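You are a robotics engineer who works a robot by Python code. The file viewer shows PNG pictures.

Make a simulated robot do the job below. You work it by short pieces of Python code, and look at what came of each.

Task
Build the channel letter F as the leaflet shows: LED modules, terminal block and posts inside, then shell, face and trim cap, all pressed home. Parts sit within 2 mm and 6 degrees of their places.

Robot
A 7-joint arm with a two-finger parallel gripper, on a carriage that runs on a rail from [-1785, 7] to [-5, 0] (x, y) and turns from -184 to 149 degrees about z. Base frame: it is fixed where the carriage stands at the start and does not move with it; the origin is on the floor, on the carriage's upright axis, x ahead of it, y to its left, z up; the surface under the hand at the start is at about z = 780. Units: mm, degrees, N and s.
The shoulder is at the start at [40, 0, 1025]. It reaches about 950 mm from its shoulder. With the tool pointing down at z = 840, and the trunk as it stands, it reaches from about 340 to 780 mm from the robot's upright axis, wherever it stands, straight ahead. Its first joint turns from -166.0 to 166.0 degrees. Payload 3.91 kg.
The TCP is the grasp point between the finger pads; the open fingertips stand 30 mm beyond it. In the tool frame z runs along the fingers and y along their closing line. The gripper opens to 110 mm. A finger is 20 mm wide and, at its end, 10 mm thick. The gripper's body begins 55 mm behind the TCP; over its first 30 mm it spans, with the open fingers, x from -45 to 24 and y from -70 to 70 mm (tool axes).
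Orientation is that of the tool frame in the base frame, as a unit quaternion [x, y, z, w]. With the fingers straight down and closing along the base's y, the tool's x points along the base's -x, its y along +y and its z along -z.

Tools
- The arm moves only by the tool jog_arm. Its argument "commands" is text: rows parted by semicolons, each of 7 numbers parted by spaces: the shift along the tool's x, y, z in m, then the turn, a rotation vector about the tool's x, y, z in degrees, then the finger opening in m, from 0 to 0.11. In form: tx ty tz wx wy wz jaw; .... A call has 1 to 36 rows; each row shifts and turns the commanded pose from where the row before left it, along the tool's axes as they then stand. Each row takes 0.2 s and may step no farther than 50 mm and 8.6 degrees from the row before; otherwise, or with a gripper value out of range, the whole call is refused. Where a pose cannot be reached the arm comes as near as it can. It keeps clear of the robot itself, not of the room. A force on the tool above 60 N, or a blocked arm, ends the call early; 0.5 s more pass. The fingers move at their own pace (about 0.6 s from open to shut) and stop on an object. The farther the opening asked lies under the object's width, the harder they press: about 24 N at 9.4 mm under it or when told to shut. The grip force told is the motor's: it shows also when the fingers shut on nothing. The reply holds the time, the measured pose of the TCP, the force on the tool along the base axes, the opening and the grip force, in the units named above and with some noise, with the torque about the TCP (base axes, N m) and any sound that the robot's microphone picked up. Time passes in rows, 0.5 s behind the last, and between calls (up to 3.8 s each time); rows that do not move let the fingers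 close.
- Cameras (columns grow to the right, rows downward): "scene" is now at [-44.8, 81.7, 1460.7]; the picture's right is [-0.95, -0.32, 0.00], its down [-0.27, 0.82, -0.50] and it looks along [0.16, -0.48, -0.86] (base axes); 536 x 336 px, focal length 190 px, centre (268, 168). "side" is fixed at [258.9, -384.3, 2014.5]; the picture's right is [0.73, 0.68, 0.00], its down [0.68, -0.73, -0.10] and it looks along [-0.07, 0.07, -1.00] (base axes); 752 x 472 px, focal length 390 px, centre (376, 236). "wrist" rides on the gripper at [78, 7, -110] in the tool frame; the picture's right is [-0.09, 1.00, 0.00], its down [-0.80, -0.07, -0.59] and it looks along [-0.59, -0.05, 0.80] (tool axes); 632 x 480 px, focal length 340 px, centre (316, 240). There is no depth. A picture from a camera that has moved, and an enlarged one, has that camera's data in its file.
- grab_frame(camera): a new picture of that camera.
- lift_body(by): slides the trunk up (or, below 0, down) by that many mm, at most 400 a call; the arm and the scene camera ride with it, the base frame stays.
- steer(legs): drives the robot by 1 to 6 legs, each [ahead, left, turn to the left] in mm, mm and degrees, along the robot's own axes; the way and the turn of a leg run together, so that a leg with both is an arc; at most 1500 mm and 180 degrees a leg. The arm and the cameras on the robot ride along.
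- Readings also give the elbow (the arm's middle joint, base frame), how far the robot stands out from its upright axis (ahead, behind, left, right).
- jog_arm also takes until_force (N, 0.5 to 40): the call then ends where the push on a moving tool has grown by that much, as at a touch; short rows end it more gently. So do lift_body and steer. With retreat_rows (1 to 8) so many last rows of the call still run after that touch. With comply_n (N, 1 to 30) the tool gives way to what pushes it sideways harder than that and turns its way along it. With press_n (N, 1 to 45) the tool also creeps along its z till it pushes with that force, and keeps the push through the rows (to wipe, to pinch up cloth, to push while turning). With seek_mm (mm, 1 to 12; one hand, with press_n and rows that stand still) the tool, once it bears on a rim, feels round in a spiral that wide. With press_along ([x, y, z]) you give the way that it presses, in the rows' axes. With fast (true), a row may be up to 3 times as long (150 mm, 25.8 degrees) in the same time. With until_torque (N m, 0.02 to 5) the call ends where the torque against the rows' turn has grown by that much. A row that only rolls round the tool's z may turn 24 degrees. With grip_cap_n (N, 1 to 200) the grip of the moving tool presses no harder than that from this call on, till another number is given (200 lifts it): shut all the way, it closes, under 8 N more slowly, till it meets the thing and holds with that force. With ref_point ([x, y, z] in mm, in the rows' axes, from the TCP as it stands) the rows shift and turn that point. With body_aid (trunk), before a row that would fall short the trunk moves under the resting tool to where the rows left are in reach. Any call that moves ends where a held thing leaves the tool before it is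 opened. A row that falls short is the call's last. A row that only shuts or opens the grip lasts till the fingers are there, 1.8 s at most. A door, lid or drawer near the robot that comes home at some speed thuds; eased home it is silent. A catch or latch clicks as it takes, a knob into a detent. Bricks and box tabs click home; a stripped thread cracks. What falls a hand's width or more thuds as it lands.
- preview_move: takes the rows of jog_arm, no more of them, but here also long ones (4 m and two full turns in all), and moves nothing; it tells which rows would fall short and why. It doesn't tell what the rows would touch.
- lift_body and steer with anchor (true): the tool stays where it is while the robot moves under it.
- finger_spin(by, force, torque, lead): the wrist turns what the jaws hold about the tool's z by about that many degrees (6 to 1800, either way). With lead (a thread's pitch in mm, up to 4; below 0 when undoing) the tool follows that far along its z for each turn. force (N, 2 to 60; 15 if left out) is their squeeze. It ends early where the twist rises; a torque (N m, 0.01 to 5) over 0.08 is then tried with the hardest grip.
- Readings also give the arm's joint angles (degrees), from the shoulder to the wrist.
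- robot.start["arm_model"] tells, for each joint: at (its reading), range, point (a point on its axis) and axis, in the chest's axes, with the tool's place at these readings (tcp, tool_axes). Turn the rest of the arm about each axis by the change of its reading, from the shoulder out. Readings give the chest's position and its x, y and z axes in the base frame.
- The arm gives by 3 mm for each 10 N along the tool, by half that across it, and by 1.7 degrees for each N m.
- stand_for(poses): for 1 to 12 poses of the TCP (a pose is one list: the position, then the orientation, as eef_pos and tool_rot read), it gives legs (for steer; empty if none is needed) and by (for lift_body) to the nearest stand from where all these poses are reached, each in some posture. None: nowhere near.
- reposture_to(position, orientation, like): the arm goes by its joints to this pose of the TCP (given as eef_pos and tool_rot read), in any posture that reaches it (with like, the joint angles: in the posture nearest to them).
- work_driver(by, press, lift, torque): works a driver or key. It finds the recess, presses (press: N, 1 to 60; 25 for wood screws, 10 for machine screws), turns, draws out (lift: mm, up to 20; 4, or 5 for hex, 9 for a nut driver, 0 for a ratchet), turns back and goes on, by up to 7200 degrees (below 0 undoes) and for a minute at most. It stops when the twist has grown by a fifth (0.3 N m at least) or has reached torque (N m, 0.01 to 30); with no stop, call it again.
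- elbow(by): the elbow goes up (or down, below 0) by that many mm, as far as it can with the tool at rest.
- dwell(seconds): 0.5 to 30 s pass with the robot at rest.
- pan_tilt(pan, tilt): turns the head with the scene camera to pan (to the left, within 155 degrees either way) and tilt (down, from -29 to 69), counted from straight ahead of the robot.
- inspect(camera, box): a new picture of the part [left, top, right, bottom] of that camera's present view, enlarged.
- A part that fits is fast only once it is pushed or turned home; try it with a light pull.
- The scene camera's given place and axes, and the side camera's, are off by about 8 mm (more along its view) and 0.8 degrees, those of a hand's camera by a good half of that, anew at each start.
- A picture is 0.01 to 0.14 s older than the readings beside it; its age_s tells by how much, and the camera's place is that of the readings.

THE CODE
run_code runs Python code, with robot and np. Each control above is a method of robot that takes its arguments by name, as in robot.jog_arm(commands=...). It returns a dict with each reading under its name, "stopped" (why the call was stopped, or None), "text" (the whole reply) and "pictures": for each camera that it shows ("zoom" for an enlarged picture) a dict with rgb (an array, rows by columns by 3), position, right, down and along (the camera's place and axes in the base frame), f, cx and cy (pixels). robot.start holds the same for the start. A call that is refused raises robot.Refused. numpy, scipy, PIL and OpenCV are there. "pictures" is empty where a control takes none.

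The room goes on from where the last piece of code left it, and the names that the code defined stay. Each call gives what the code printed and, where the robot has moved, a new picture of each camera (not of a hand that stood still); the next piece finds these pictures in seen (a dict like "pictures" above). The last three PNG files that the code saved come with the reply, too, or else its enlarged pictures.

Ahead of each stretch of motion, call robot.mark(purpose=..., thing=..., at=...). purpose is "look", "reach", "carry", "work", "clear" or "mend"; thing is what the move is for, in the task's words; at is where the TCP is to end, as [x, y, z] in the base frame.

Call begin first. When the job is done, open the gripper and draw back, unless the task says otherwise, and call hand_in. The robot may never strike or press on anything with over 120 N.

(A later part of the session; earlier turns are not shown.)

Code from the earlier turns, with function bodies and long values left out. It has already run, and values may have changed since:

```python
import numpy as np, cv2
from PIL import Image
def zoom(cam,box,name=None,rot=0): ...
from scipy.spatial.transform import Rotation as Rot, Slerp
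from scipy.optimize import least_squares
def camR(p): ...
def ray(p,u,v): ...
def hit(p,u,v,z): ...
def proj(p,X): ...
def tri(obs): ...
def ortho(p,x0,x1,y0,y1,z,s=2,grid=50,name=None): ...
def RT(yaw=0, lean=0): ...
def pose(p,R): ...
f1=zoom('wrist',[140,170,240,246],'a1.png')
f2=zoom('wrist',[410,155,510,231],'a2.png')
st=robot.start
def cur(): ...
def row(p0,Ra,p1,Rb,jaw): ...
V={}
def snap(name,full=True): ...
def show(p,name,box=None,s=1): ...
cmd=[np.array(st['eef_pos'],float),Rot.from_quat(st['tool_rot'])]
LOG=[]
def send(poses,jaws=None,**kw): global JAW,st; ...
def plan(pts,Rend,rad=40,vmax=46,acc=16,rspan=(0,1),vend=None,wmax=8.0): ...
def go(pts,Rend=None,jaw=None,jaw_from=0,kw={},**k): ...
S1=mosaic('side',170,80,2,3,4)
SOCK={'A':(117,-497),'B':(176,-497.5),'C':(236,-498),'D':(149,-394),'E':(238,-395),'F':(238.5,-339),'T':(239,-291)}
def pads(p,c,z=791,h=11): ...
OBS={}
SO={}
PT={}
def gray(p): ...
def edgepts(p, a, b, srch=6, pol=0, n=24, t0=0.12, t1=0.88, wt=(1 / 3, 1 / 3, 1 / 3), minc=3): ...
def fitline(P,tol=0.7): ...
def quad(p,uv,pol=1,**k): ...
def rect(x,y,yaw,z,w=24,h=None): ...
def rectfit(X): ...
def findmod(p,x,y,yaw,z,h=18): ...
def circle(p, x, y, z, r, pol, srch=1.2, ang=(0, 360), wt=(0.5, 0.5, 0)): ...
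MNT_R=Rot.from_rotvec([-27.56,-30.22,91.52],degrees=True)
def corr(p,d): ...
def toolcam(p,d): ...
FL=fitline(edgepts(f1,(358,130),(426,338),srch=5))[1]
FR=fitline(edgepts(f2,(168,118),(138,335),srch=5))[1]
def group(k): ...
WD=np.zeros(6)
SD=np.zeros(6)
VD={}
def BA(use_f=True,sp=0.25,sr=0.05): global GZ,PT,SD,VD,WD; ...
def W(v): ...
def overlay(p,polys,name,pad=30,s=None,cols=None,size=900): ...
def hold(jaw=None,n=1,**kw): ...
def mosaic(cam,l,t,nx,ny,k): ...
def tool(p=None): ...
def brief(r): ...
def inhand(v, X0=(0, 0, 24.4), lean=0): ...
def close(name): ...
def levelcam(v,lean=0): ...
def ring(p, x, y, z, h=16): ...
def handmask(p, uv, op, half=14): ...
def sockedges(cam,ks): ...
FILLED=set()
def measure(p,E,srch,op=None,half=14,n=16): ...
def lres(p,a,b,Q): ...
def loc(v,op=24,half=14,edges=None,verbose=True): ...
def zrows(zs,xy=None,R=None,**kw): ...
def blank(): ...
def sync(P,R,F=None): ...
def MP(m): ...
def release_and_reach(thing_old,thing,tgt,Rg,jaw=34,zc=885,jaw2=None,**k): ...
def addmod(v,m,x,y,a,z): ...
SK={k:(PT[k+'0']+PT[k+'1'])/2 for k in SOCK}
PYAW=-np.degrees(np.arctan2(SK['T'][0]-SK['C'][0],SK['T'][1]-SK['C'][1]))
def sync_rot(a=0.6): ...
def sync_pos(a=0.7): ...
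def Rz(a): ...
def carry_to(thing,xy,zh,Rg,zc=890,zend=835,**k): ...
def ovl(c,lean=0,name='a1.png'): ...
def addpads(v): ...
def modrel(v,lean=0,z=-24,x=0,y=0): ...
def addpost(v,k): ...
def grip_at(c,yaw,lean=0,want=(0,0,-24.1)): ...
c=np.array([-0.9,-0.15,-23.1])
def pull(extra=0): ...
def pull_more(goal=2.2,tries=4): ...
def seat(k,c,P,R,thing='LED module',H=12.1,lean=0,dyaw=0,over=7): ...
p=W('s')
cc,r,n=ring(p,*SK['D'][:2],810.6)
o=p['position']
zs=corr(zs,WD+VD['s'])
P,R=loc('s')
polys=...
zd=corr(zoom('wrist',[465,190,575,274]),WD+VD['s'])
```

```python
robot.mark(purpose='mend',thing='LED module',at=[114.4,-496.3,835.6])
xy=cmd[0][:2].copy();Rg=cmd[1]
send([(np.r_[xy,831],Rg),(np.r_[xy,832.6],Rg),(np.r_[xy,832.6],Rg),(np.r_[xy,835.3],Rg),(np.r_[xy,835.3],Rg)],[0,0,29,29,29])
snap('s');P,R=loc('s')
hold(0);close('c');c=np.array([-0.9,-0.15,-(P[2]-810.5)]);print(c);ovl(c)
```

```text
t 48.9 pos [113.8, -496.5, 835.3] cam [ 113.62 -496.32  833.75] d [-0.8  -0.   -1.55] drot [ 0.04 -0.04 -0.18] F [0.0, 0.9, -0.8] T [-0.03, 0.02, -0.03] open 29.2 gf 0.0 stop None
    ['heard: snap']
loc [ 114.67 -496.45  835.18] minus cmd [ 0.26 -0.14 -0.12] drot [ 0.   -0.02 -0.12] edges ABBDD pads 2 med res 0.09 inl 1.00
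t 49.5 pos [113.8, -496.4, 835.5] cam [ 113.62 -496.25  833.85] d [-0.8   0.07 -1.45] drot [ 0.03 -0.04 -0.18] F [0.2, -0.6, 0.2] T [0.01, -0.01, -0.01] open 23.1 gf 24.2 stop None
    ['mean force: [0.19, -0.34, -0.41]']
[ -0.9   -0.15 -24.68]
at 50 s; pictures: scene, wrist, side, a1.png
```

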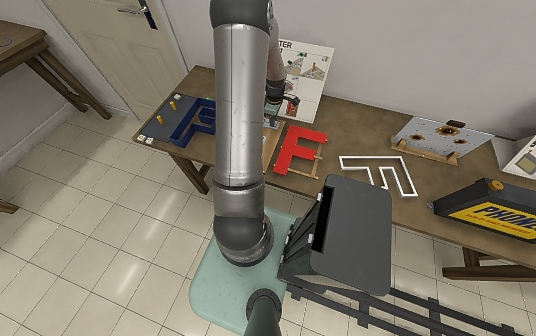

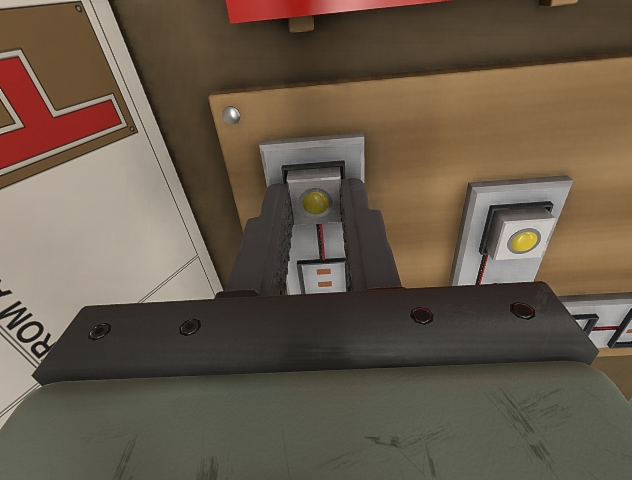

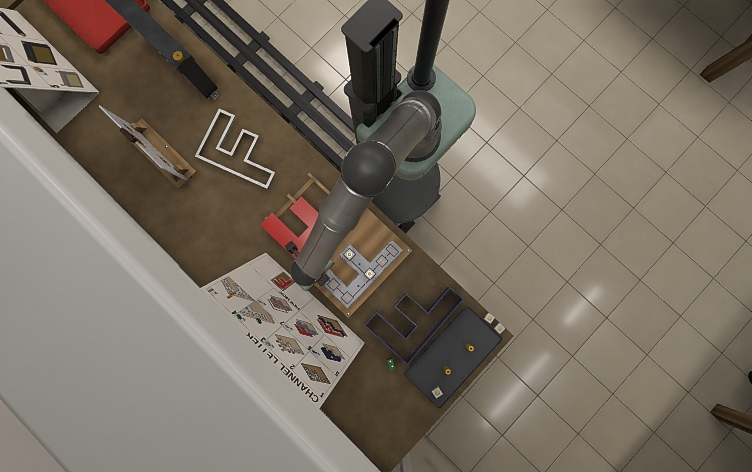

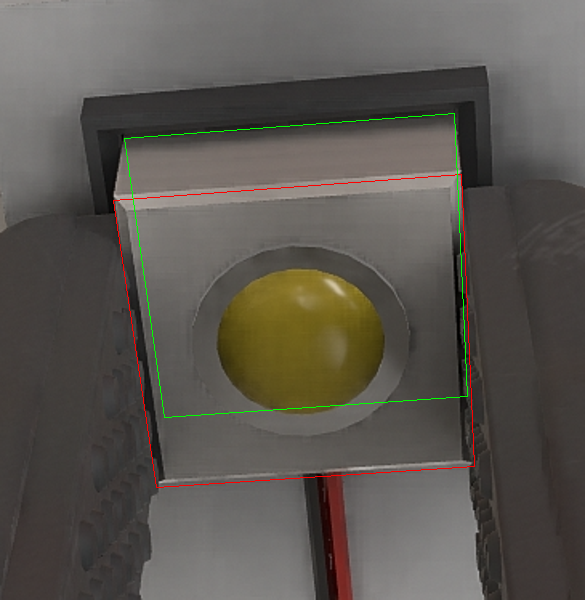

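```python
robot.mark(purpose='work',thing='LED module',at=[114.4,-496.3,835.6])
print(pull_more(tries=2));snap('s');P,R=loc('s');blank()
```

```text
t 50.2 pos [113.8, -496.4, 835.5] cam [ 113.62 -496.25  833.85] d [-0.8   0.07 -1.95] drot [ 0.03 -0.04 -0.19] F [-0.4, 0.2, -0.7] T [0.01, 0.05, -0.01] open 23.1 gf 24.3 stop None
    ['mean force: [-0.11, -0.02, 0.08]']
t 50.9 pos [113.8, -496.4, 835.5] cam [ 113.62 -496.32  833.95] d [-0.79 -0.   -2.49] drot [ 0.04 -0.04 -0.18] F [-0.8, -0.5, -3.4] T [0.0, -0.03, 0.02] open 23.1 gf 23.6 stop None
    ['mean force: [0.13, -0.4, -2.81]']
True
loc [ 114.64 -496.37  835.44] minus cmd [ 0.22 -0.05 -0.99] drot [ 0.01 -0.02 -0.12] edges ABBDD pads 2 med res 0.13 inl 1.00
at 51 s; pictures: scene, wrist, side, a1.png
```

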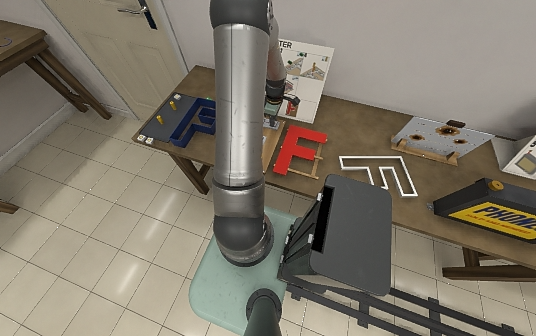

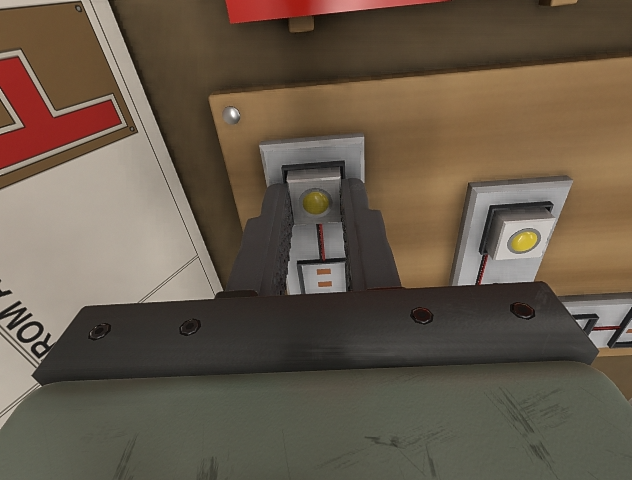

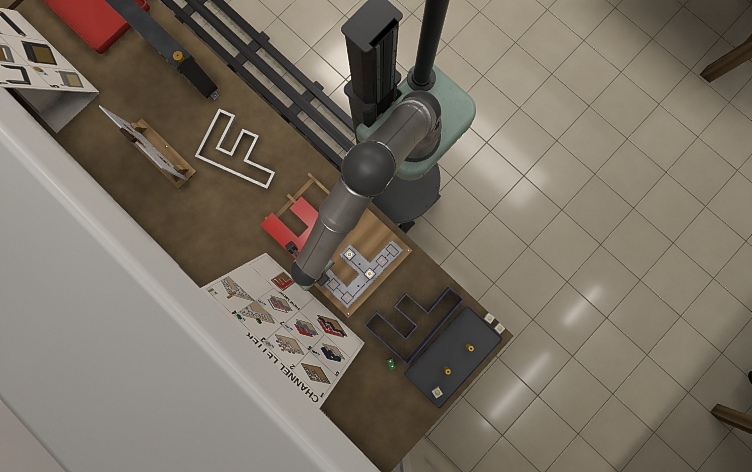

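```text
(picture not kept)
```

```python
addpads('v14');FILLED.add('A')
BA(True,sp=0.7,sr=0.06)
SK={k:(PT[k+'0']+PT[k+'1'])/2 for k in SOCK};print(SK);PYAW=-np.degrees(np.arctan2(SK['T'][0]-SK['C'][0],SK['T'][1]-SK['C'][1]));print(PYAW)
for m in('m4','m5','m6'):print(m,MP(m))
ims=[]
for v in('v2','v11','v13'):
    ortho(W(v),560,680,-285,-215,786,s=7,grid=10,name='t.png');ims.append(np.array(Image.open('t.png')))
Image.fromarray(np.concatenate(ims,0)).save('a1.png')
import os;os.remove('t.png')
show(V['v11'],'a2.png',box=(1400,350,2150,1200))
```

```text
WD [ 1.04 -0.49 -1.85  0.21 -0.21 -0.4 ] +- [0.28 0.35 0.58 0.07 0.06 0.07] tool [ 1.4   1.17 -1.2 ]
SD [ 2.69 -5.69  3.05  0.1  -0.62 -0.38]
rms [0.57, 0.5, 0.59, 0.41, 0.59, 0.16]
{'mtab': (788.59, 0.7), 'mtray': (792.54, 0.67), 'plate': (797.73, 0.73), 'post': (819.85, 0.68)}
{'A': array([ 113.28, -496.32,  797.73]), 'B': array([ 171.28, -496.63,  797.73]), 'C': array([ 230.3 , -496.99,  797.73]), 'D': array([ 143.82, -395.51,  797.73]), 'E': array([ 230.84, -395.96,  797.73]), 'F': array([ 231.14, -340.96,  797.73]), 'T': array([ 231.39, -294.95,  797.73])}
-0.3080120188791628
m4 [ 624.4  -514.91  -13.92  792.54   24.05   24.08]
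m5 [ 592.34 -241.27    5.75  788.59   24.03   24.05]
m6 [ 635.64 -242.68   -3.48  788.59   24.03   24.04]
at 51 s; pictures: a1.png, a2.png
```

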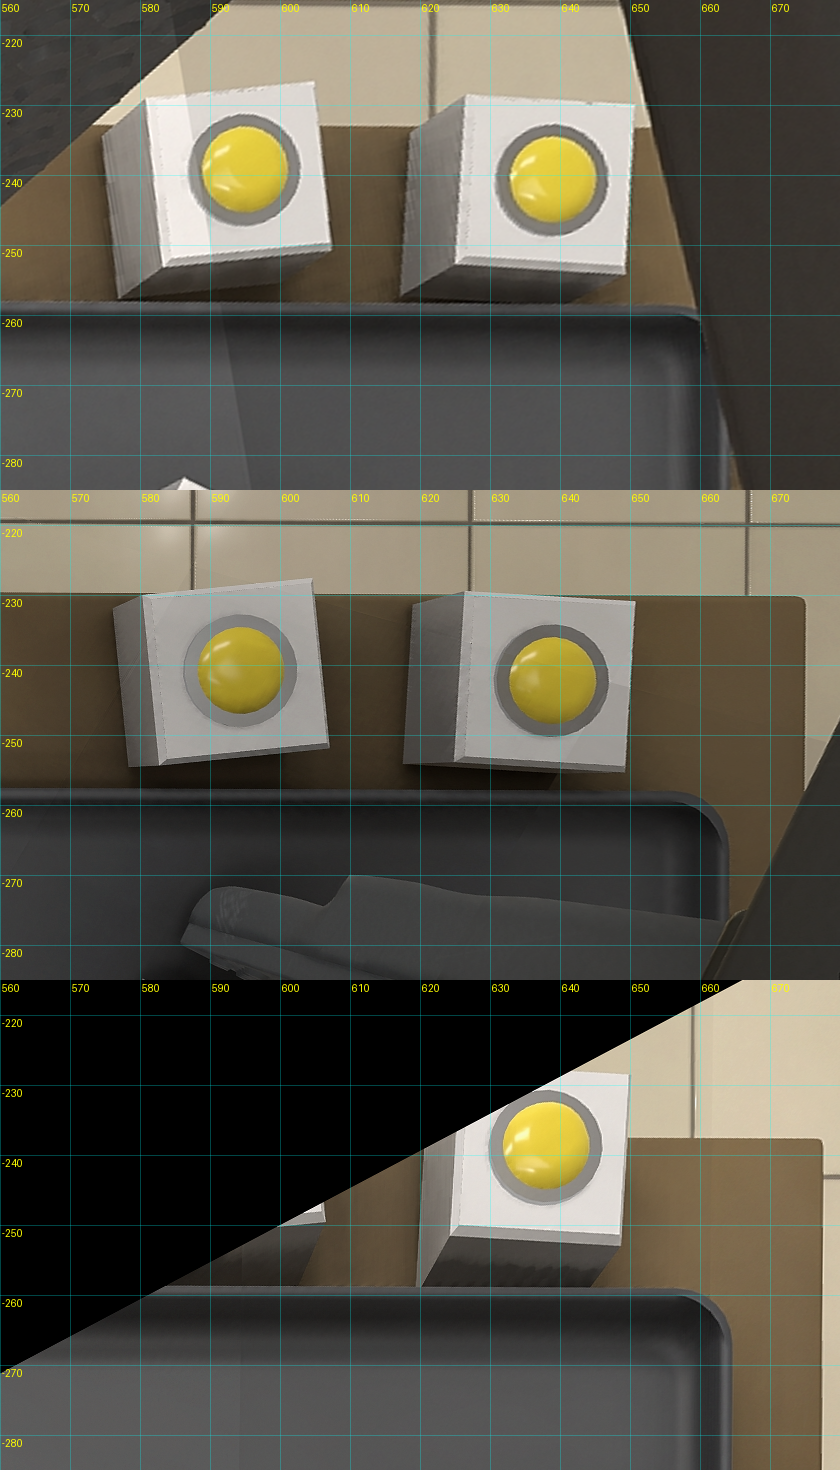

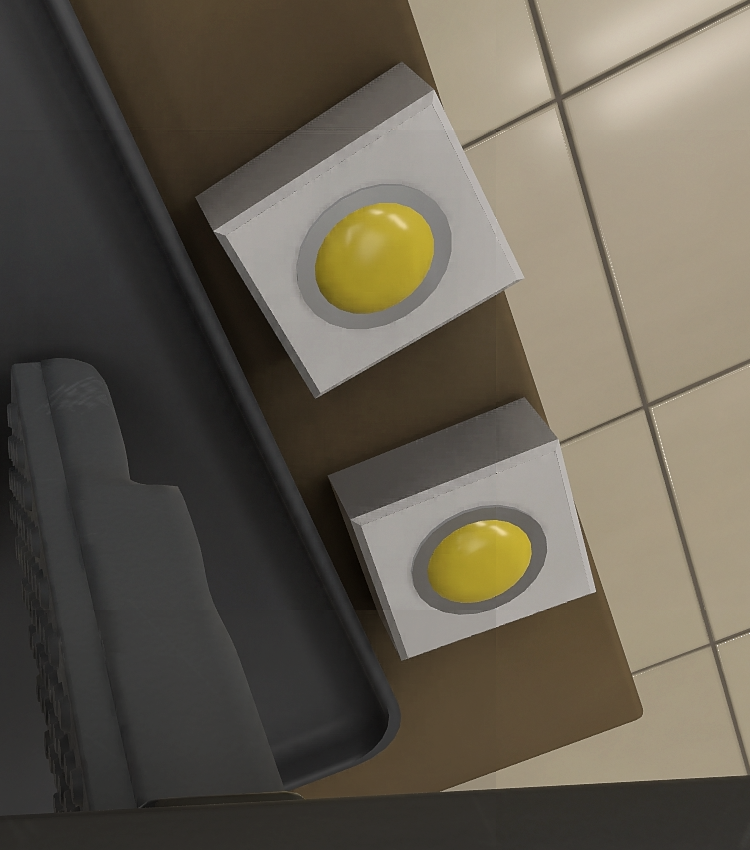

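```python
def modrel(v,lean=0,z=-24,x=0,y=0,fixz=None):
    # direction from the ring, distance from the spacing of the near and far top edges
    q=levelcam(v,lean);c,r,n=ring(q,x,y,z);o=q['position'];cr=o+(c-o)*7.85/r
    if n>=48 and fixz is None: c=cr
    a=0
    for it in range(2):
        Q=rect(c[0],c[1],a,c[2]-1.05,24.06);an=[]
        for i,j in((0,3),(1,2)):
            E=fitline(edgepts(q,*proj(q,Q[[i,j]]),srch=5.5))[1];X=np.array([hit(q,*e,Q[0,2]) for e in E]);k,x0=np.polyfit(X[:,1]-c[1],X[:,0],1);an.append([-np.degrees(np.arctan(k)),x0,len(E)])
        an=np.array(an);a=an[:,0].mean();s=24.1/(an[1,1]-an[0,1]);ce=o+(np.array([an[:,1].mean(),c[1],Q[0,2]])-o)*s+[0,0,1.05]
    print('ring',cr,n,'edges',ce,'yaw %.2f'%a,an[:,2])
    return ((cr+ce)/2 if n>=48 and abs(cr[2]-ce[2])<1.5 else (cr if n>=48 else ce)),a
sync_rot();sync_pos(0.5)
m=MP('m5');yaw=m[2]-90
release_and_reach('LED module','LED module',[m[0],m[1],826],RT(yaw),jaw=31)
snap('v15');close('c');c,a=modrel('c',z=-36);ovl(c)
```

```text
t 51.5 pos [114.0, -496.8, 836.7] cam [ 113.99 -497.14  835.42] d [-0.08 -0.8  -0.16] drot [ 0.   -0.   -0.01] F [-0.7, 0.4, 0.3] T [0.02, -0.01, 0.0] open 31.2 gf 0.0 stop None
    ['mean force: [-0.19, 0.14, -1.5]']
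t 55.3 pos [592.4, -242.2, 829.2] cam [ 594.11 -242.28  828.69] d [ 1.78 -1.02  2.69] drot [ 0.15 -0.09 -0.03] F [-0.3, 0.1, 0.4] T [0.0, 0.0, -0.01] open 31.2 gf 0.0 stop None
ring [ -0.05  -1.71 -38.83] 60 edges [ -0.43  -1.68 -38.33] yaw -0.04 [22. 24.]
at 55 s; pictures: scene, wrist, side, a1.png
```

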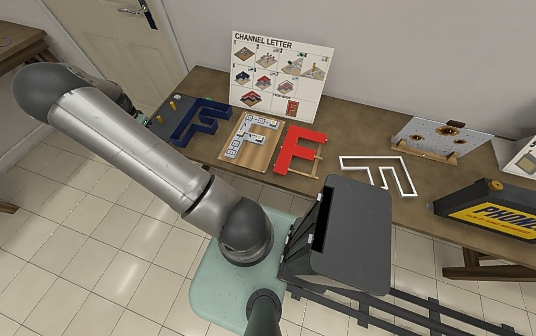

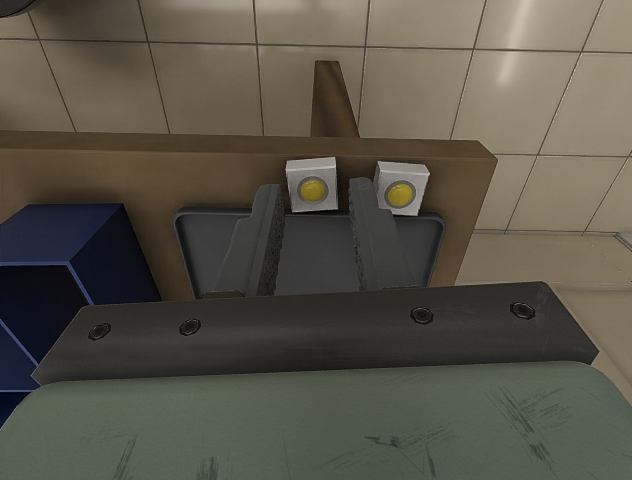

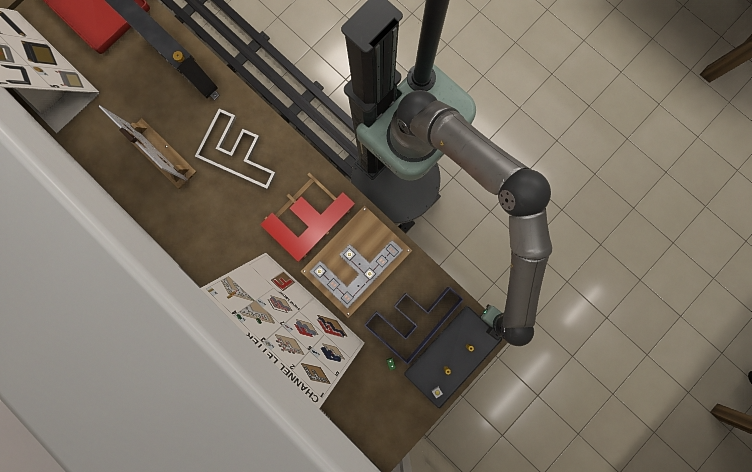

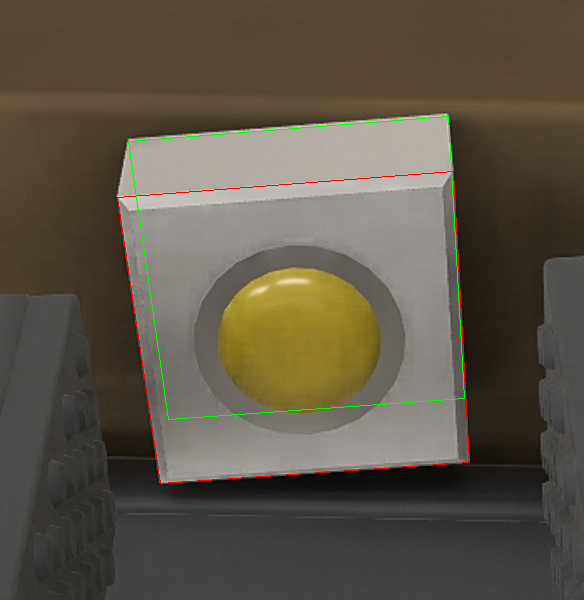

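```python
for m in('m5','m6'):
    try: addmod('v15',m,*MP(m)[:4])
    except Exception as e: print(m,e)
grip_at(c,yaw,want=(-0.3,-0.15,-24.5));close('c');c0,a=modrel('c')
assert 20<st['opening']<26 and -27<c0[2]<-22.5
carry_to('LED module',SK['F'],845,RT(PYAW-90),zc=890)
snap('v16');P,R=loc('v16');close('c');c,a=modrel('c');ovl(c0)
```

```text
v15 m5 [ 592.46 -242.29    5.73  788.59   24.18   24.19] [24, 24, 19, 24] False
v15 m6 [ 636.02 -243.71   -3.48  788.59   24.2    24.18] [14, 24, 24, 13] False
t 56.3 pos [590.8, -242.5, 813.9] cam [ 591.65 -241.75  813.07] d [ 0.21  0.41 -0.91] drot [ 0.17 -0.01 -0.04] F [0.4, -0.1, 0.5] T [0.02, -0.01, 0.0] open 31.2 gf 0.1 stop None
t 56.9 pos [590.6, -242.1, 813.9] cam [ 589.56 -242.55  812.22] d [-1.89 -0.39 -1.77] drot [-0.3  -0.11 -0.09] F [-0.8, 0.0, -0.6] T [0.01, 0.01, -0.02] open 23.0 gf 24.2 stop None
    ['mean force: [-0.14, 0.07, 0.26]']
ring [  0.86  -0.2  -23.78] 51 edges [  0.52  -0.18 -23.51] yaw 0.05 [11. 24.]
t 60.0 pos [231.5, -340.4, 845.1] cam [ 231.48 -341.26  842.88] d [ 0.35 -0.3  -2.12] drot [-0.16 -0.28 -0.09] F [-0.1, -0.4, 0.1] T [0.01, 0.0, 0.01] open 23.0 gf 23.9 stop None
loc [ 231.92 -339.97  844.47] minus cmd [ 0.79  0.99 -0.53] drot [-0.23 -0.13 -0.15] edges DDEFFFTT pads 2 med res 0.07 inl 0.99
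ring [ -1.44  -0.04 -19.44] 31 edges [  0.64  -0.3  -23.72] yaw 0.08 [18. 16.]
at 60 s; pictures: scene, wrist, side, a1.png
```

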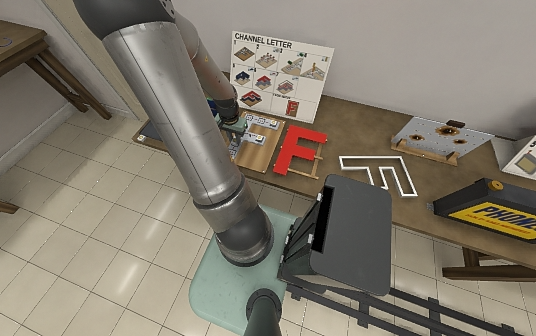

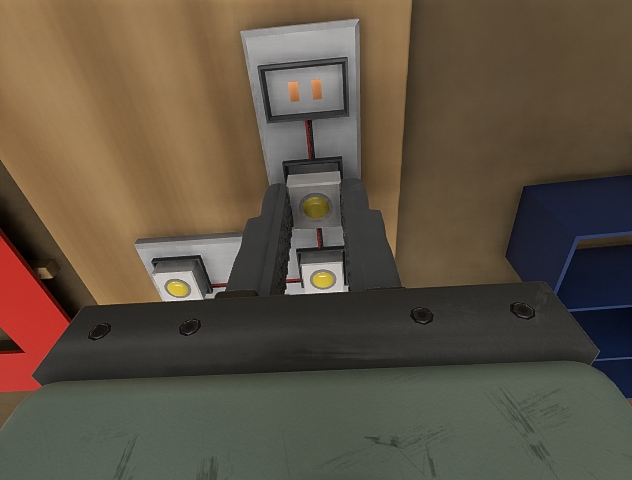

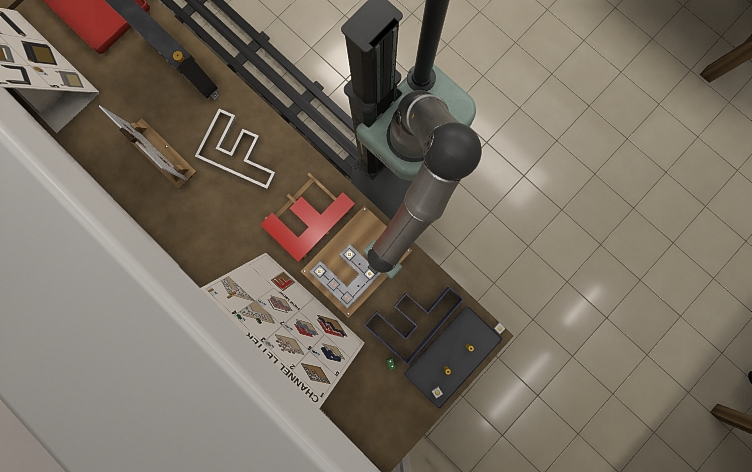

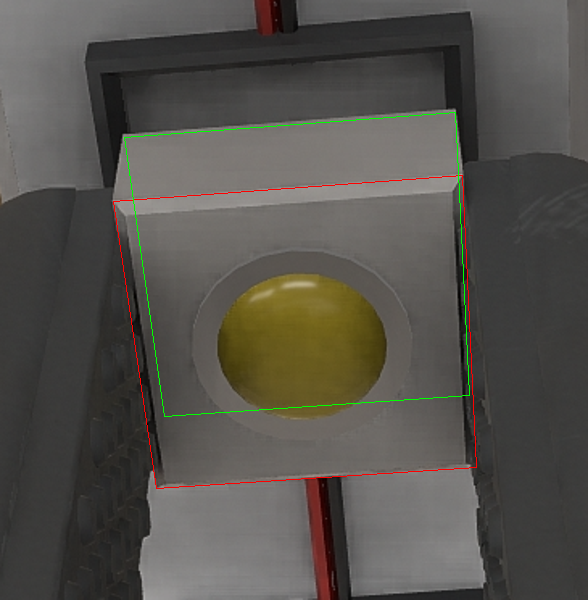

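```python
c=(c+c0)/2
ok=seat('F',c,P,R,dyaw=90);close('c');ovl(c)
```

```text
target [ 231.38 -340.3   833.51]
t 61.7 pos [229.5, -342.4, 833.0] cam [ 229.39 -342.66  834.  ] d [-1.99 -2.37  7.49] drot [-0.09 -0.14  0.25] F [0.0, 0.8, 20.2] T [0.15, 0.11, 0.04] open 23.0 gf 24.4 stop None
    ['mean force: [0.51, 0.44, 20.61]']
loc [ 230.25 -342.17  832.44] minus cmd [-1.13 -1.87  5.93] drot [ 0.69 -0.16  0.29] edges DDETTT pads 2 med res 0.14 inl 0.95
part at [-1.13 -1.87 -1.07]
at 62 s; pictures: scene, wrist, side, a1.png
```

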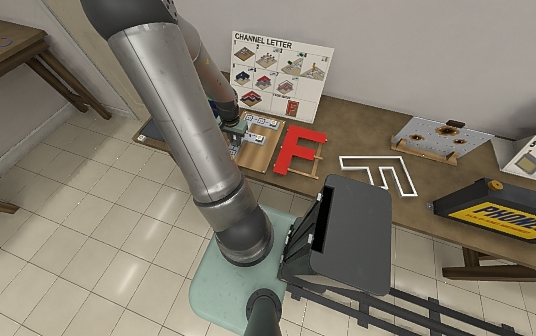

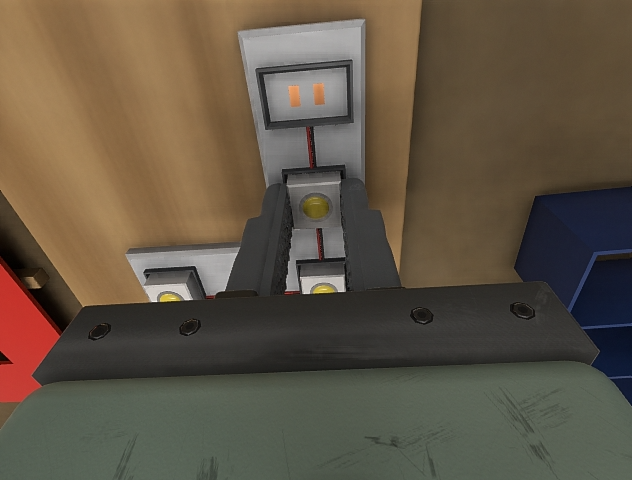

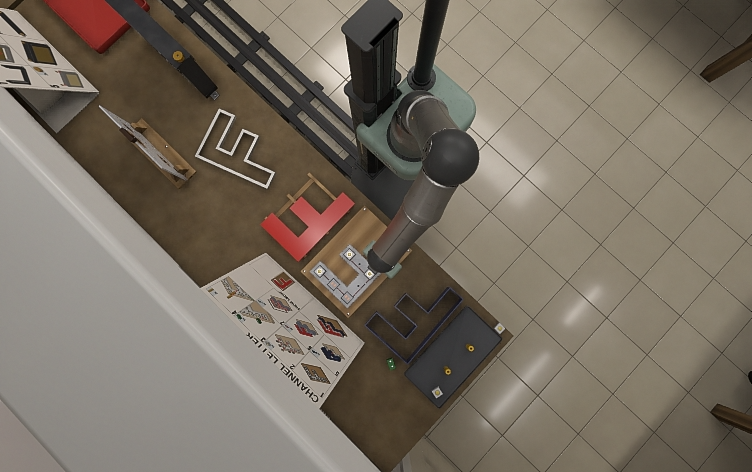

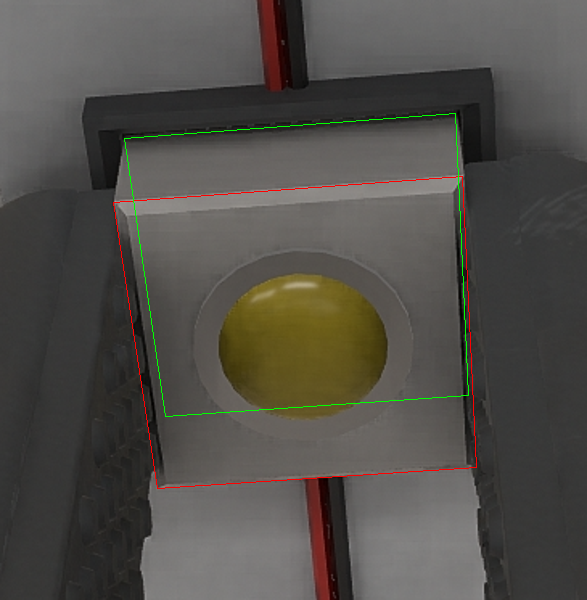

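```python
def loc(v,op=24,half=14,edges=None,verbose=True,guess=None):
    p0=corr(V[v],WD);gray(p0);best=None
    inits=[np.zeros(6)]
    for g in ([guess] if guess is not None else [])+[V[v]['eef']]: inits.append(np.r_[camR(p0).T@(np.array(g)-tool(V[v])[0]),0,0,0])
    for d in inits:
        for srch in (16,10,6,3):
            p=corr(p0,d);M=measure(p,(edges or (lambda c:sockedges(c,SK)))(p['position']),srch,op,half)
            PD=[(PT[k+str(i)],uv) for k in SK if k not in FILLED for i,uv in enumerate(pads(p,SK[k],SK[k][2]))]
            def f(d):
                q=corr(p0,d);r=np.concatenate([np.zeros(0)]+[lres(q,a,b,Q)/1.0 for a,b,Q,k in M]+[(proj(q,X)-uv)/.3 for X,uv in PD]);sc=max(1,srch/5)
                return np.r_[d/[2,2,2,.05,.05,.05],np.sign(r)*sc*np.sqrt(np.log1p((r/sc)**2))]
            s=least_squares(f,d);d=s.x
        score=(np.abs(s.fun[6:])<.7).sum()-0.5*(s.fun[:6]**2).sum()
        if best is None or score>best[0]: best=(score,d,s,M,PD)
    _,d,s,M,PD=best
    VD[v]=d;q=corr(p0,d);tc=toolcam(V[v],WD);R=Rot.from_matrix(camR(q)@camR(tc).T);P=q['position']-R.apply(tc['position'])
    if verbose: print('loc',P,'minus cmd',P-cmd[0],'drot',(R*cmd[1].inv()).as_rotvec(degrees=True),'edges',''.join(m[3] for m in M),'pads',len(PD),'med res %.2f'%np.median(np.abs(s.fun[6:])),'inl %.2f'%(np.abs(s.fun[6:])<1.0).mean(),'d',d)
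    return P,R
loc('v16')
P,R=loc('s',guess=[231.4,-340.3,833.5]);print('part at',P+Rz(PYAW-90).apply(c)-SK['F']-[0,0,12.1]);print(modrel('c'))
zs=corr(zoom('wrist',[270,150,360,218]),WD+VD['s'])
overlay(zs,[rect(*SK['F'][:2],PYAW,SK['F'][2]+dz,w) for dz,w in((0,29.2),(3.5,29.2),(11,24))],'a1.png',size=900,pad=30)
for l in LOG[-3:]: print(l[0]['joint angles'],l[0]['chest position'],l[0]['robot x, y, heading'])
```

```text
loc [ 232.05 -339.23  845.49] minus cmd [ 0.67  1.07 18.97] drot [-0.2  -0.28 -0.02] edges DDEFTTT pads 2 med res 0.33 inl 0.69 d [ 0.26 -0.21 -3.33 -0.04  0.04 -0.06]
loc [ 231.37 -339.96  833.77] minus cmd [-0.01  0.34  7.25] drot [-0.18 -0.14  0.32] edges DDETTT pads 2 med res 0.39 inl 0.93 d [ 1.63 -2.67 -1.52 -0.1   0.05 -0.06]
part at [-0.01  0.34  0.25]
ring [ -0.32  -0.29 -21.74] 33 edges [  0.4   -0.39 -23.33] yaw -0.21 [24. 14.]
(array([  0.4 ,  -0.39, -23.33]), np.float64(-0.20527035063087173))
[7.4, 52.7, -25.3, 84.1, 26.5, 48.9, 42.9] [-0.2, -0.4, 1025.2] [1.3, -2.0, 0.3]
[34.6, 28.0, -30.1, 128.4, 28.4, 29.7, 3.7] [-0.3, -0.3, 1025.2] [1.3, -2.0, 0.3]
[36.1, 29.7, -28.5, 128.2, 29.7, 28.4, 2.1] [0.6, 0.7, 1025.5] [1.3, -2.0, 0.3]
at 62 s; pictures: a1.png
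```

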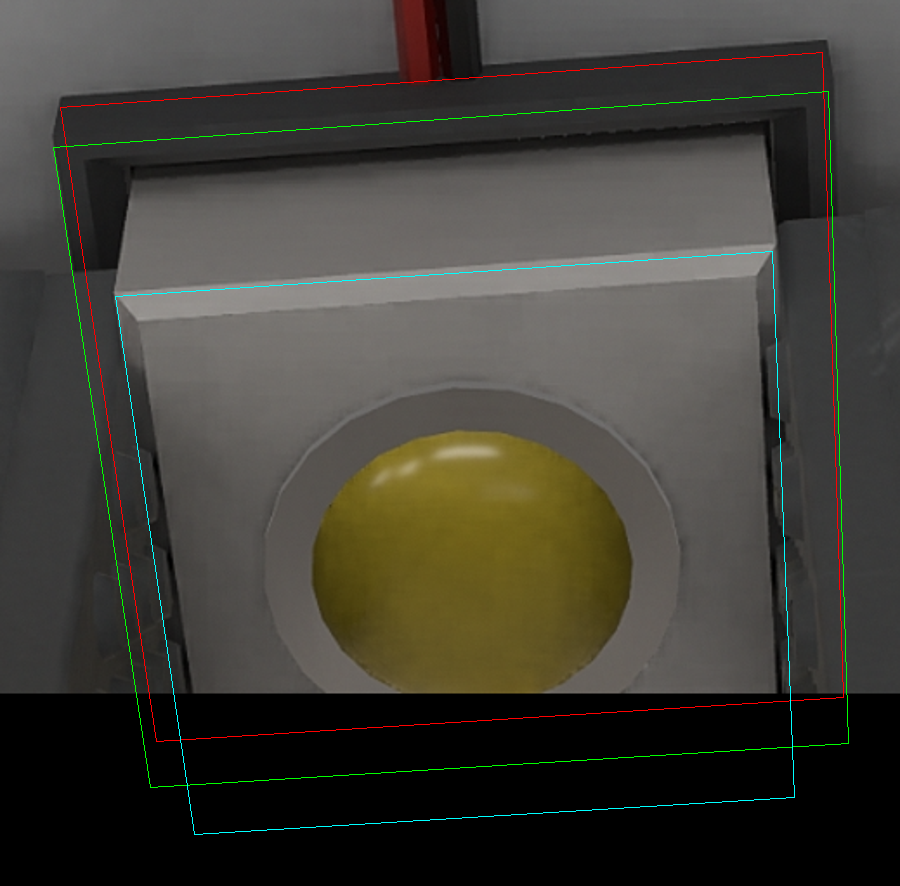

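```python
def rimrel(v,x0,z0):
    q=levelcam(v);gray(q);x,y,z,a=x0,-.2,z0,0
    for srch in(8,4,3):
        def ed(x,y,z,a):
            B=rect(x,y,a,z,29.2);T=B+[0,0,3.5]
            return [(B[0],B[3]),(T[0],T[0]+(T[1]-T[0])*.13),(T[3],T[3]+(T[2]-T[3])*.13)]
        M=[]
        for A_,B_ in ed(x,y,z,a):
            ua,ub,uc=proj(q,np.array([A_,B_,[x,y,z]]));d=ub-ua;sg=np.sign(np.array([d[1],-d[0]])@(uc-ua))
            M.append(fitline(edgepts(q,ua,ub,srch=srch,pol=-sg,minc=1),.5)[1])
        s=least_squares(lambda t:np.concatenate([lres(q,*e,Q) for e,Q in zip(ed(*t),M)]),[x,y,z,a]);x,y,z,a=s.x
    print(v,'socket rel',s.x,[len(m) for m in M],np.abs(s.fun).mean().round(2));return s.x
for v,x0 in(('v6',-.5),('v9',-.5),('v10',-.5),('s',.6),('c',.6)):
    rimrel(v,x0,-36);modrel(v)
blank()
```

```text
v6 socket rel [ -0.67  -0.11 -36.35  -0.24] [24, 24, 24] 0.06
ring [ -1.41   0.09 -22.04] 36 edges [  0.05  -0.1  -25.31] yaw 0.61 [24. 19.]
v9 socket rel [ -0.69  -0.1  -36.3   -0.25] [24, 24, 24] 0.06
ring [ -1.5    0.12 -21.87] 34 edges [  0.05  -0.08 -25.31] yaw 0.61 [24. 19.]
v10 socket rel [ -0.68  -0.11 -36.34  -0.26] [24, 24, 24] 0.06
ring [ -1.44   0.1  -22.01] 38 edges [  0.06  -0.09 -25.33] yaw 0.61 [24. 19.]
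s socket rel [  0.08  -0.12 -35.26  -0.15] [22, 24, 24] 0.05
ring [ -1.07  -0.1  -20.25] 32 edges [  0.44  -0.29 -23.4 ] yaw 0.02 [24. 21.]
c socket rel [  0.06  -0.12 -35.22  -0.15] [22, 24, 24] 0.07
ring [ -0.32  -0.29 -21.74] 33 edges [  0.4   -0.39 -23.33] yaw -0.21 [24. 14.]
at 62 s; pictures: a1.png
```

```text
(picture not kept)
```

```python
z=cmd[0][2];zrows([z+3,z+5,z+6.3,z+6.3,z+6.3])
close('c');rimrel('c',.1,-35.3);modrel('c');blank()
```

```text
t 62.8 pos [229.3, -342.0, 833.0] cam [ 229.18 -342.34  833.97] d [-2.2  -2.04  1.15] drot [-0.13 -0.13  0.19] F [0.5, -0.6, 2.2] T [0.01, -0.02, 0.0] open 23.0 gf 24.3 stop None
    ['mean force: [0.63, -0.82, 2.58]']
c socket rel [  0.41   0.03 -35.33  -0.07] [22, 24, 24] 0.06
ring [ -0.32  -0.28 -21.73] 31 edges [  0.4   -0.38 -23.33] yaw -0.19 [24. 14.]
at 63 s; pictures: scene, wrist, side, a1.png
```

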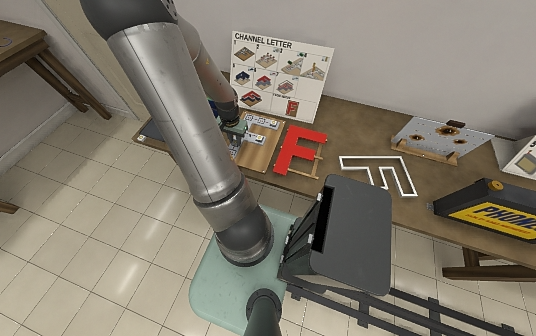

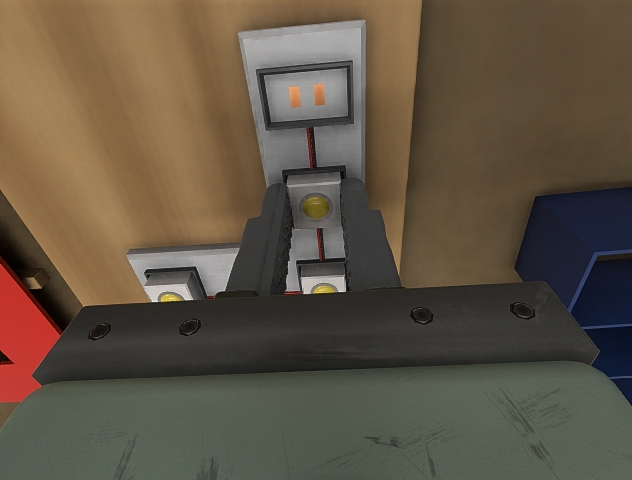

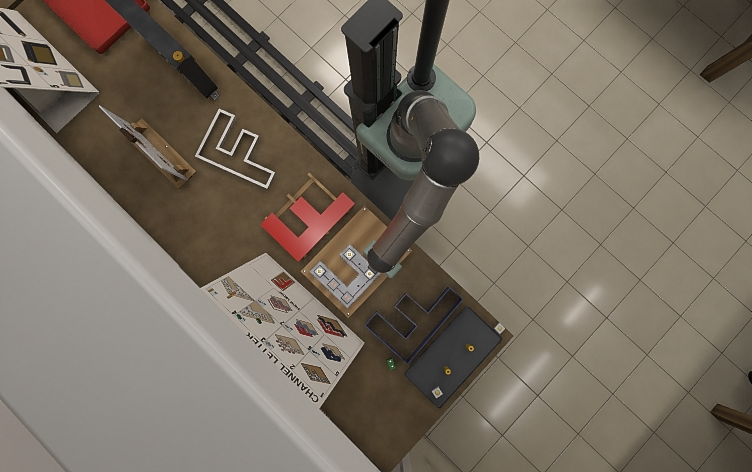

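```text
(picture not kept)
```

```python
robot.mark(purpose='mend',thing='LED module',at=[231.4,-340.3,835.5])
xy=cmd[0][:2].copy();Rg=cmd[1];z=cmd[0][2]
hold(29)
send([(np.r_[xy,z+2.9],Rg)],29);hold(0)
close('c');rimrel('c',.3,-37.3);modrel('c')
z=cmd[0][2];zrows([z-3,z-5.5,z-5.5,z-5.5],until_force=28)
close('c');rimrel('c',.3,-37.3);modrel('c');blank()
```

```text
t 63.4 pos [229.3, -341.9, 833.0] cam [ 229.2  -342.16  833.9 ] d [-2.18 -1.86  1.09] drot [-0.09 -0.2   0.17] F [0.7, 1.1, 3.7] T [0.03, -0.07, 0.02] open 29.3 gf 0.6 stop None
    ['mean force: [0.36, -0.71, 2.71]', 'heard: snap']
t 63.9 pos [229.7, -340.1, 834.7] cam [ 231.28 -342.32  834.58] d [-0.11 -2.03 -1.14] drot [-0.07 -0.12  0.27] F [-0.8, 0.9, 0.8] T [0.04, -0.03, -0.02] open 29.3 gf 0.0 stop None
t 64.5 pos [229.6, -340.3, 834.7] cam [ 231.23 -342.44  834.69] d [-0.16 -2.14 -1.03] drot [-0.07 -0.09  0.27] F [-0.4, 0.6, -0.7] T [-0.02, 0.01, -0.01] open 23.0 gf 24.0 stop None
    ['mean force: [-0.14, -0.11, 0.04]']
c socket rel [  0.66   0.07 -37.33  -0.11] [22, 24, 24] 0.05
ring [ -0.36  -0.2  -23.47] 26 edges [  0.64  -0.33 -25.67] yaw -0.19 [24. 15.]
t 65.5 pos [229.5, -340.3, 834.7] cam [ 231.15 -342.43  834.68] d [-0.24 -2.14  4.47] drot [-0.07 -0.17  0.25] F [-1.0, 1.5, 17.1] T [0.08, 0.06, 0.02] open 23.0 gf 24.6 stop None
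    ['mean force: [-1.0, 2.26, 17.74]']
c socket rel [  0.65   0.08 -37.3   -0.04] [22, 24, 24] 0.05
ring [ -0.55  -0.15 -23.08] 30 edges [  0.62  -0.3  -25.63] yaw -0.15 [24. 15.]
at 66 s; pictures: scene, wrist, side, a1.png
```

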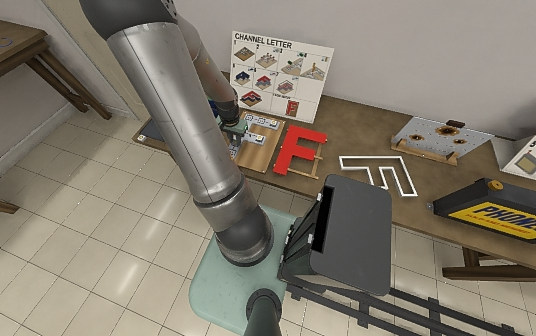

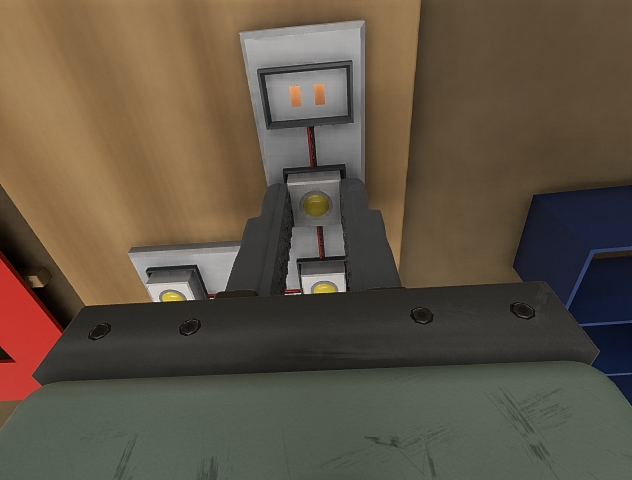

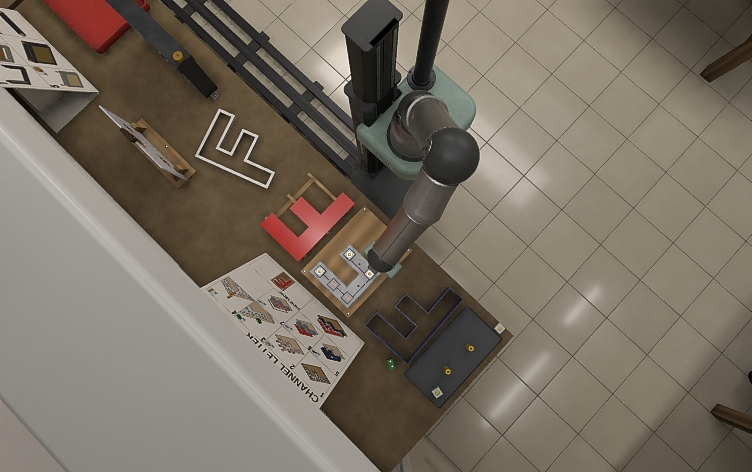

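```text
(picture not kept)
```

```python
robot.mark(purpose='work',thing='LED module',at=[231.4,-340.3,835.5])
pull(-0.7);print(pull_more(tries=3))
import inspect as _i
FY=55.72
def BA(use_f=True,sp=0.8,sr=0.06):
    global WD,SD,PT,VD,GZ,SK,PYAW
    keys=[k for k in OBS if len(OBS[k])+(k in SO)>=2];vs=sorted({v for k in keys for v in OBS[k]});gs=sorted({group(k) for k in keys})
    X0=np.array([tri([(corr(V[v],WD),*uv) for v,uv in OBS[k].items()]+([(corr(S1,SD),*SO[k])] if k in SO else []))[0] for k in keys])
    gi=np.array([gs.index(group(k)) for k in keys]);nv=len(vs)
    idx={v:[i for i,k in enumerate(keys) if v in OBS[k]] for v in vs};ob={v:np.array([OBS[keys[i]][v] for i in idx[v]]) for v in vs}
    si=[i for i,k in enumerate(keys) if k in SO];so=np.array([SO[keys[i]] for i in si])
    def un(x): return x[:6],x[6:12],x[12:12+6*nv].reshape(-1,6),np.c_[x[12+6*nv+len(gs):].reshape(-1,2),x[12+6*nv:][gi]]
    def f(x,parts=False):
        wd,sd,vd,X=un(x);r=[wd/[3,3,4,.4,.4,.4],sd/[8,8,12,.8,.8,.8],(vd/([sp]*3+[sr]*3)).ravel()]
        r.append(np.concatenate([((proj(corr(V[v],wd+d),X[idx[v]])-ob[v])/0.4).ravel() for v,d in zip(vs,vd)]))
        r.append(((proj(corr(S1,sd),X[si])-so)/0.25).ravel())
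        rr=[]
        for ff,P,sg,cs in[(f1,FL,-1,[(357,126),(428,343)]),(f2,FR,1,[(169,110),(137,343)])]:
            tc=toolcam(ff,wd);rr+=[(hit(tc,*q,30)[1]-sg*FY)/.15 for q in P[[0,-1]]]
            rr.append(np.mean([hit(tc,*q,30)[0] for q in cs])/.4)
        r.append(np.array(rr))
        return r if parts else np.concatenate(r)
    x0=np.r_[WD,SD,np.zeros(6*nv),[X0[gi==g,2].mean() for g in range(len(gs))],X0[:,:2].ravel()]
    s=least_squares(f,x0);s=least_squares(f,s.x,loss='soft_l1',f_scale=2);WD,SD,vd,X=un(s.x);PT=dict(zip(keys,X));VD=dict(zip(vs,vd))
    sg=np.sqrt(np.diag(np.linalg.inv(s.jac.T@s.jac)));GZ=dict(zip(gs,s.x[12+6*nv:]))
    print('WD',WD,'tool',MNT_R.apply(WD[:3]),'SD',SD,'rms',[round(float(np.sqrt((r**2).mean())),2) for r in f(s.x,True)])
    print({g:round(float(z),2) for g,z in GZ.items()})
    SK={k:(PT[k+'0']+PT[k+'1'])/2 for k in SOCK};PYAW=-np.degrees(np.arctan2(SK['T'][0]-SK['C'][0],SK['T'][1]-SK['C'][1]));print(SK,PYAW)
FILLED.add('F');BA()
rimrel('s',-.8,-33.5);modrel('s')
blank()
```

```text
t 67.1 pos [230.2, -339.7, 837.3] cam [ 229.42 -341.51  836.93] d [-1.97 -1.21  0.34] drot [ 0.05 -0.09  0.27] F [0.5, 0.1, 0.1] T [-0.01, -0.02, 0.01] open 23.0 gf 24.4 stop None
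    ['mean force: [-0.13, 0.01, -0.22]', 'heard: pop']
False
WD [ 1.1  -0.17 -3.66  0.21 -0.21 -0.4 ] tool [ 2.2   1.31 -2.84] SD [ 2.03 -6.51  1.32  0.1  -0.61 -0.38] rms [0.65, 0.51, 0.53, 0.41, 0.59, 0.15]
{'mtab': 790.17, 'mtray': 794.12, 'plate': 799.34, 'post': 821.44}
{'A': array([ 112.45, -496.25,  799.34]), 'B': array([ 170.45, -496.56,  799.34]), 'C': array([ 229.49, -496.92,  799.34]), 'D': array([ 143.01, -395.42,  799.34]), 'E': array([ 230.03, -395.88,  799.34]), 'F': array([ 230.33, -340.87,  799.34]), 'T': array([ 230.58, -294.86,  799.34])} -0.3112892538895207
s socket rel [ -0.74  -0.   -33.63  -0.16] [22, 24, 24] 0.05
ring [ -0.02  -0.1  -22.11] 29 edges [ -0.38  -0.08 -21.77] yaw 0.02 [24. 21.]
at 67 s; pictures: scene, wrist, side, a1.png
```

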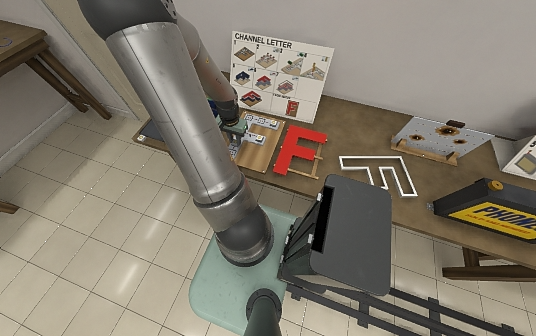

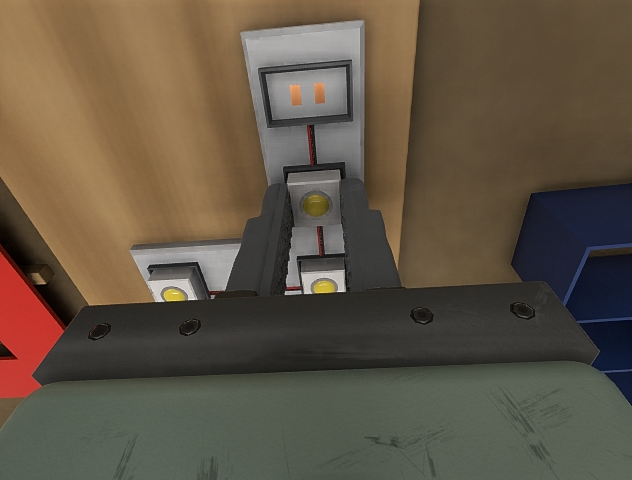

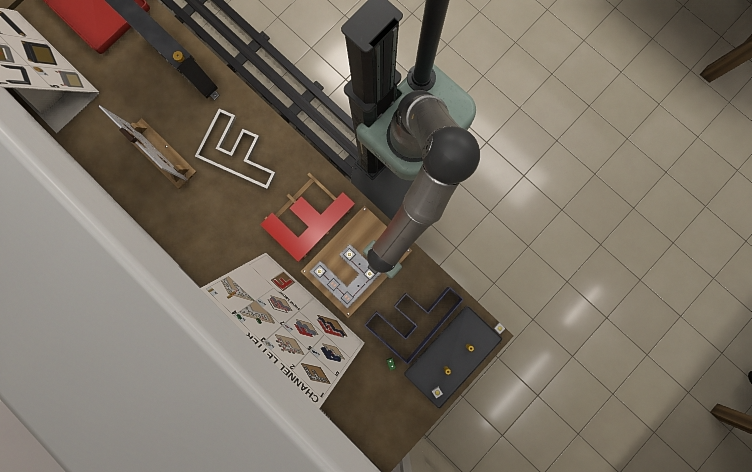

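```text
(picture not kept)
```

```python
def pull_test(goal=2.0,tries=5):
    for i in range(tries):
        F=st['mean force'][2]
        if F<-1.1 or 'pop' in st['text']: break
        up=0.24*F if F>6 else min(1.3,0.27*(F+goal))
        z=cmd[0][2]+up;zrows([z,z,z])
    ok=st['mean force'][2]<-1.0 and 'pop' not in st['text'];print('holds',ok);return ok
robot.mark(purpose='mend',thing='LED module',at=[230.4,-340.9,835.5])
z=cmd[0][2];zrows([z+5,z+7.5])
close('c');sr=rimrel('c',-.3,-45.5);c,a=modrel('c');ovl(c)
```

```text
t 68.5 pos [228.8, -339.8, 844.5] cam [ 229.89 -340.68  843.47] d [-1.5  -0.39 -0.62] drot [-0.05 -0.01  0.13] F [-1.0, 0.2, -0.9] T [-0.01, 0.01, -0.02] open 23.0 gf 23.6 stop None
c socket rel [ -0.91  -0.39 -45.07  -4.61] [7, 20, 24] 0.58
ring [ -1.43  -0.03 -21.33] 31 edges [ -0.07  -0.21 -24.27] yaw -0.07 [24. 15.]
at 69 s; pictures: scene, wrist, side, a1.png
```

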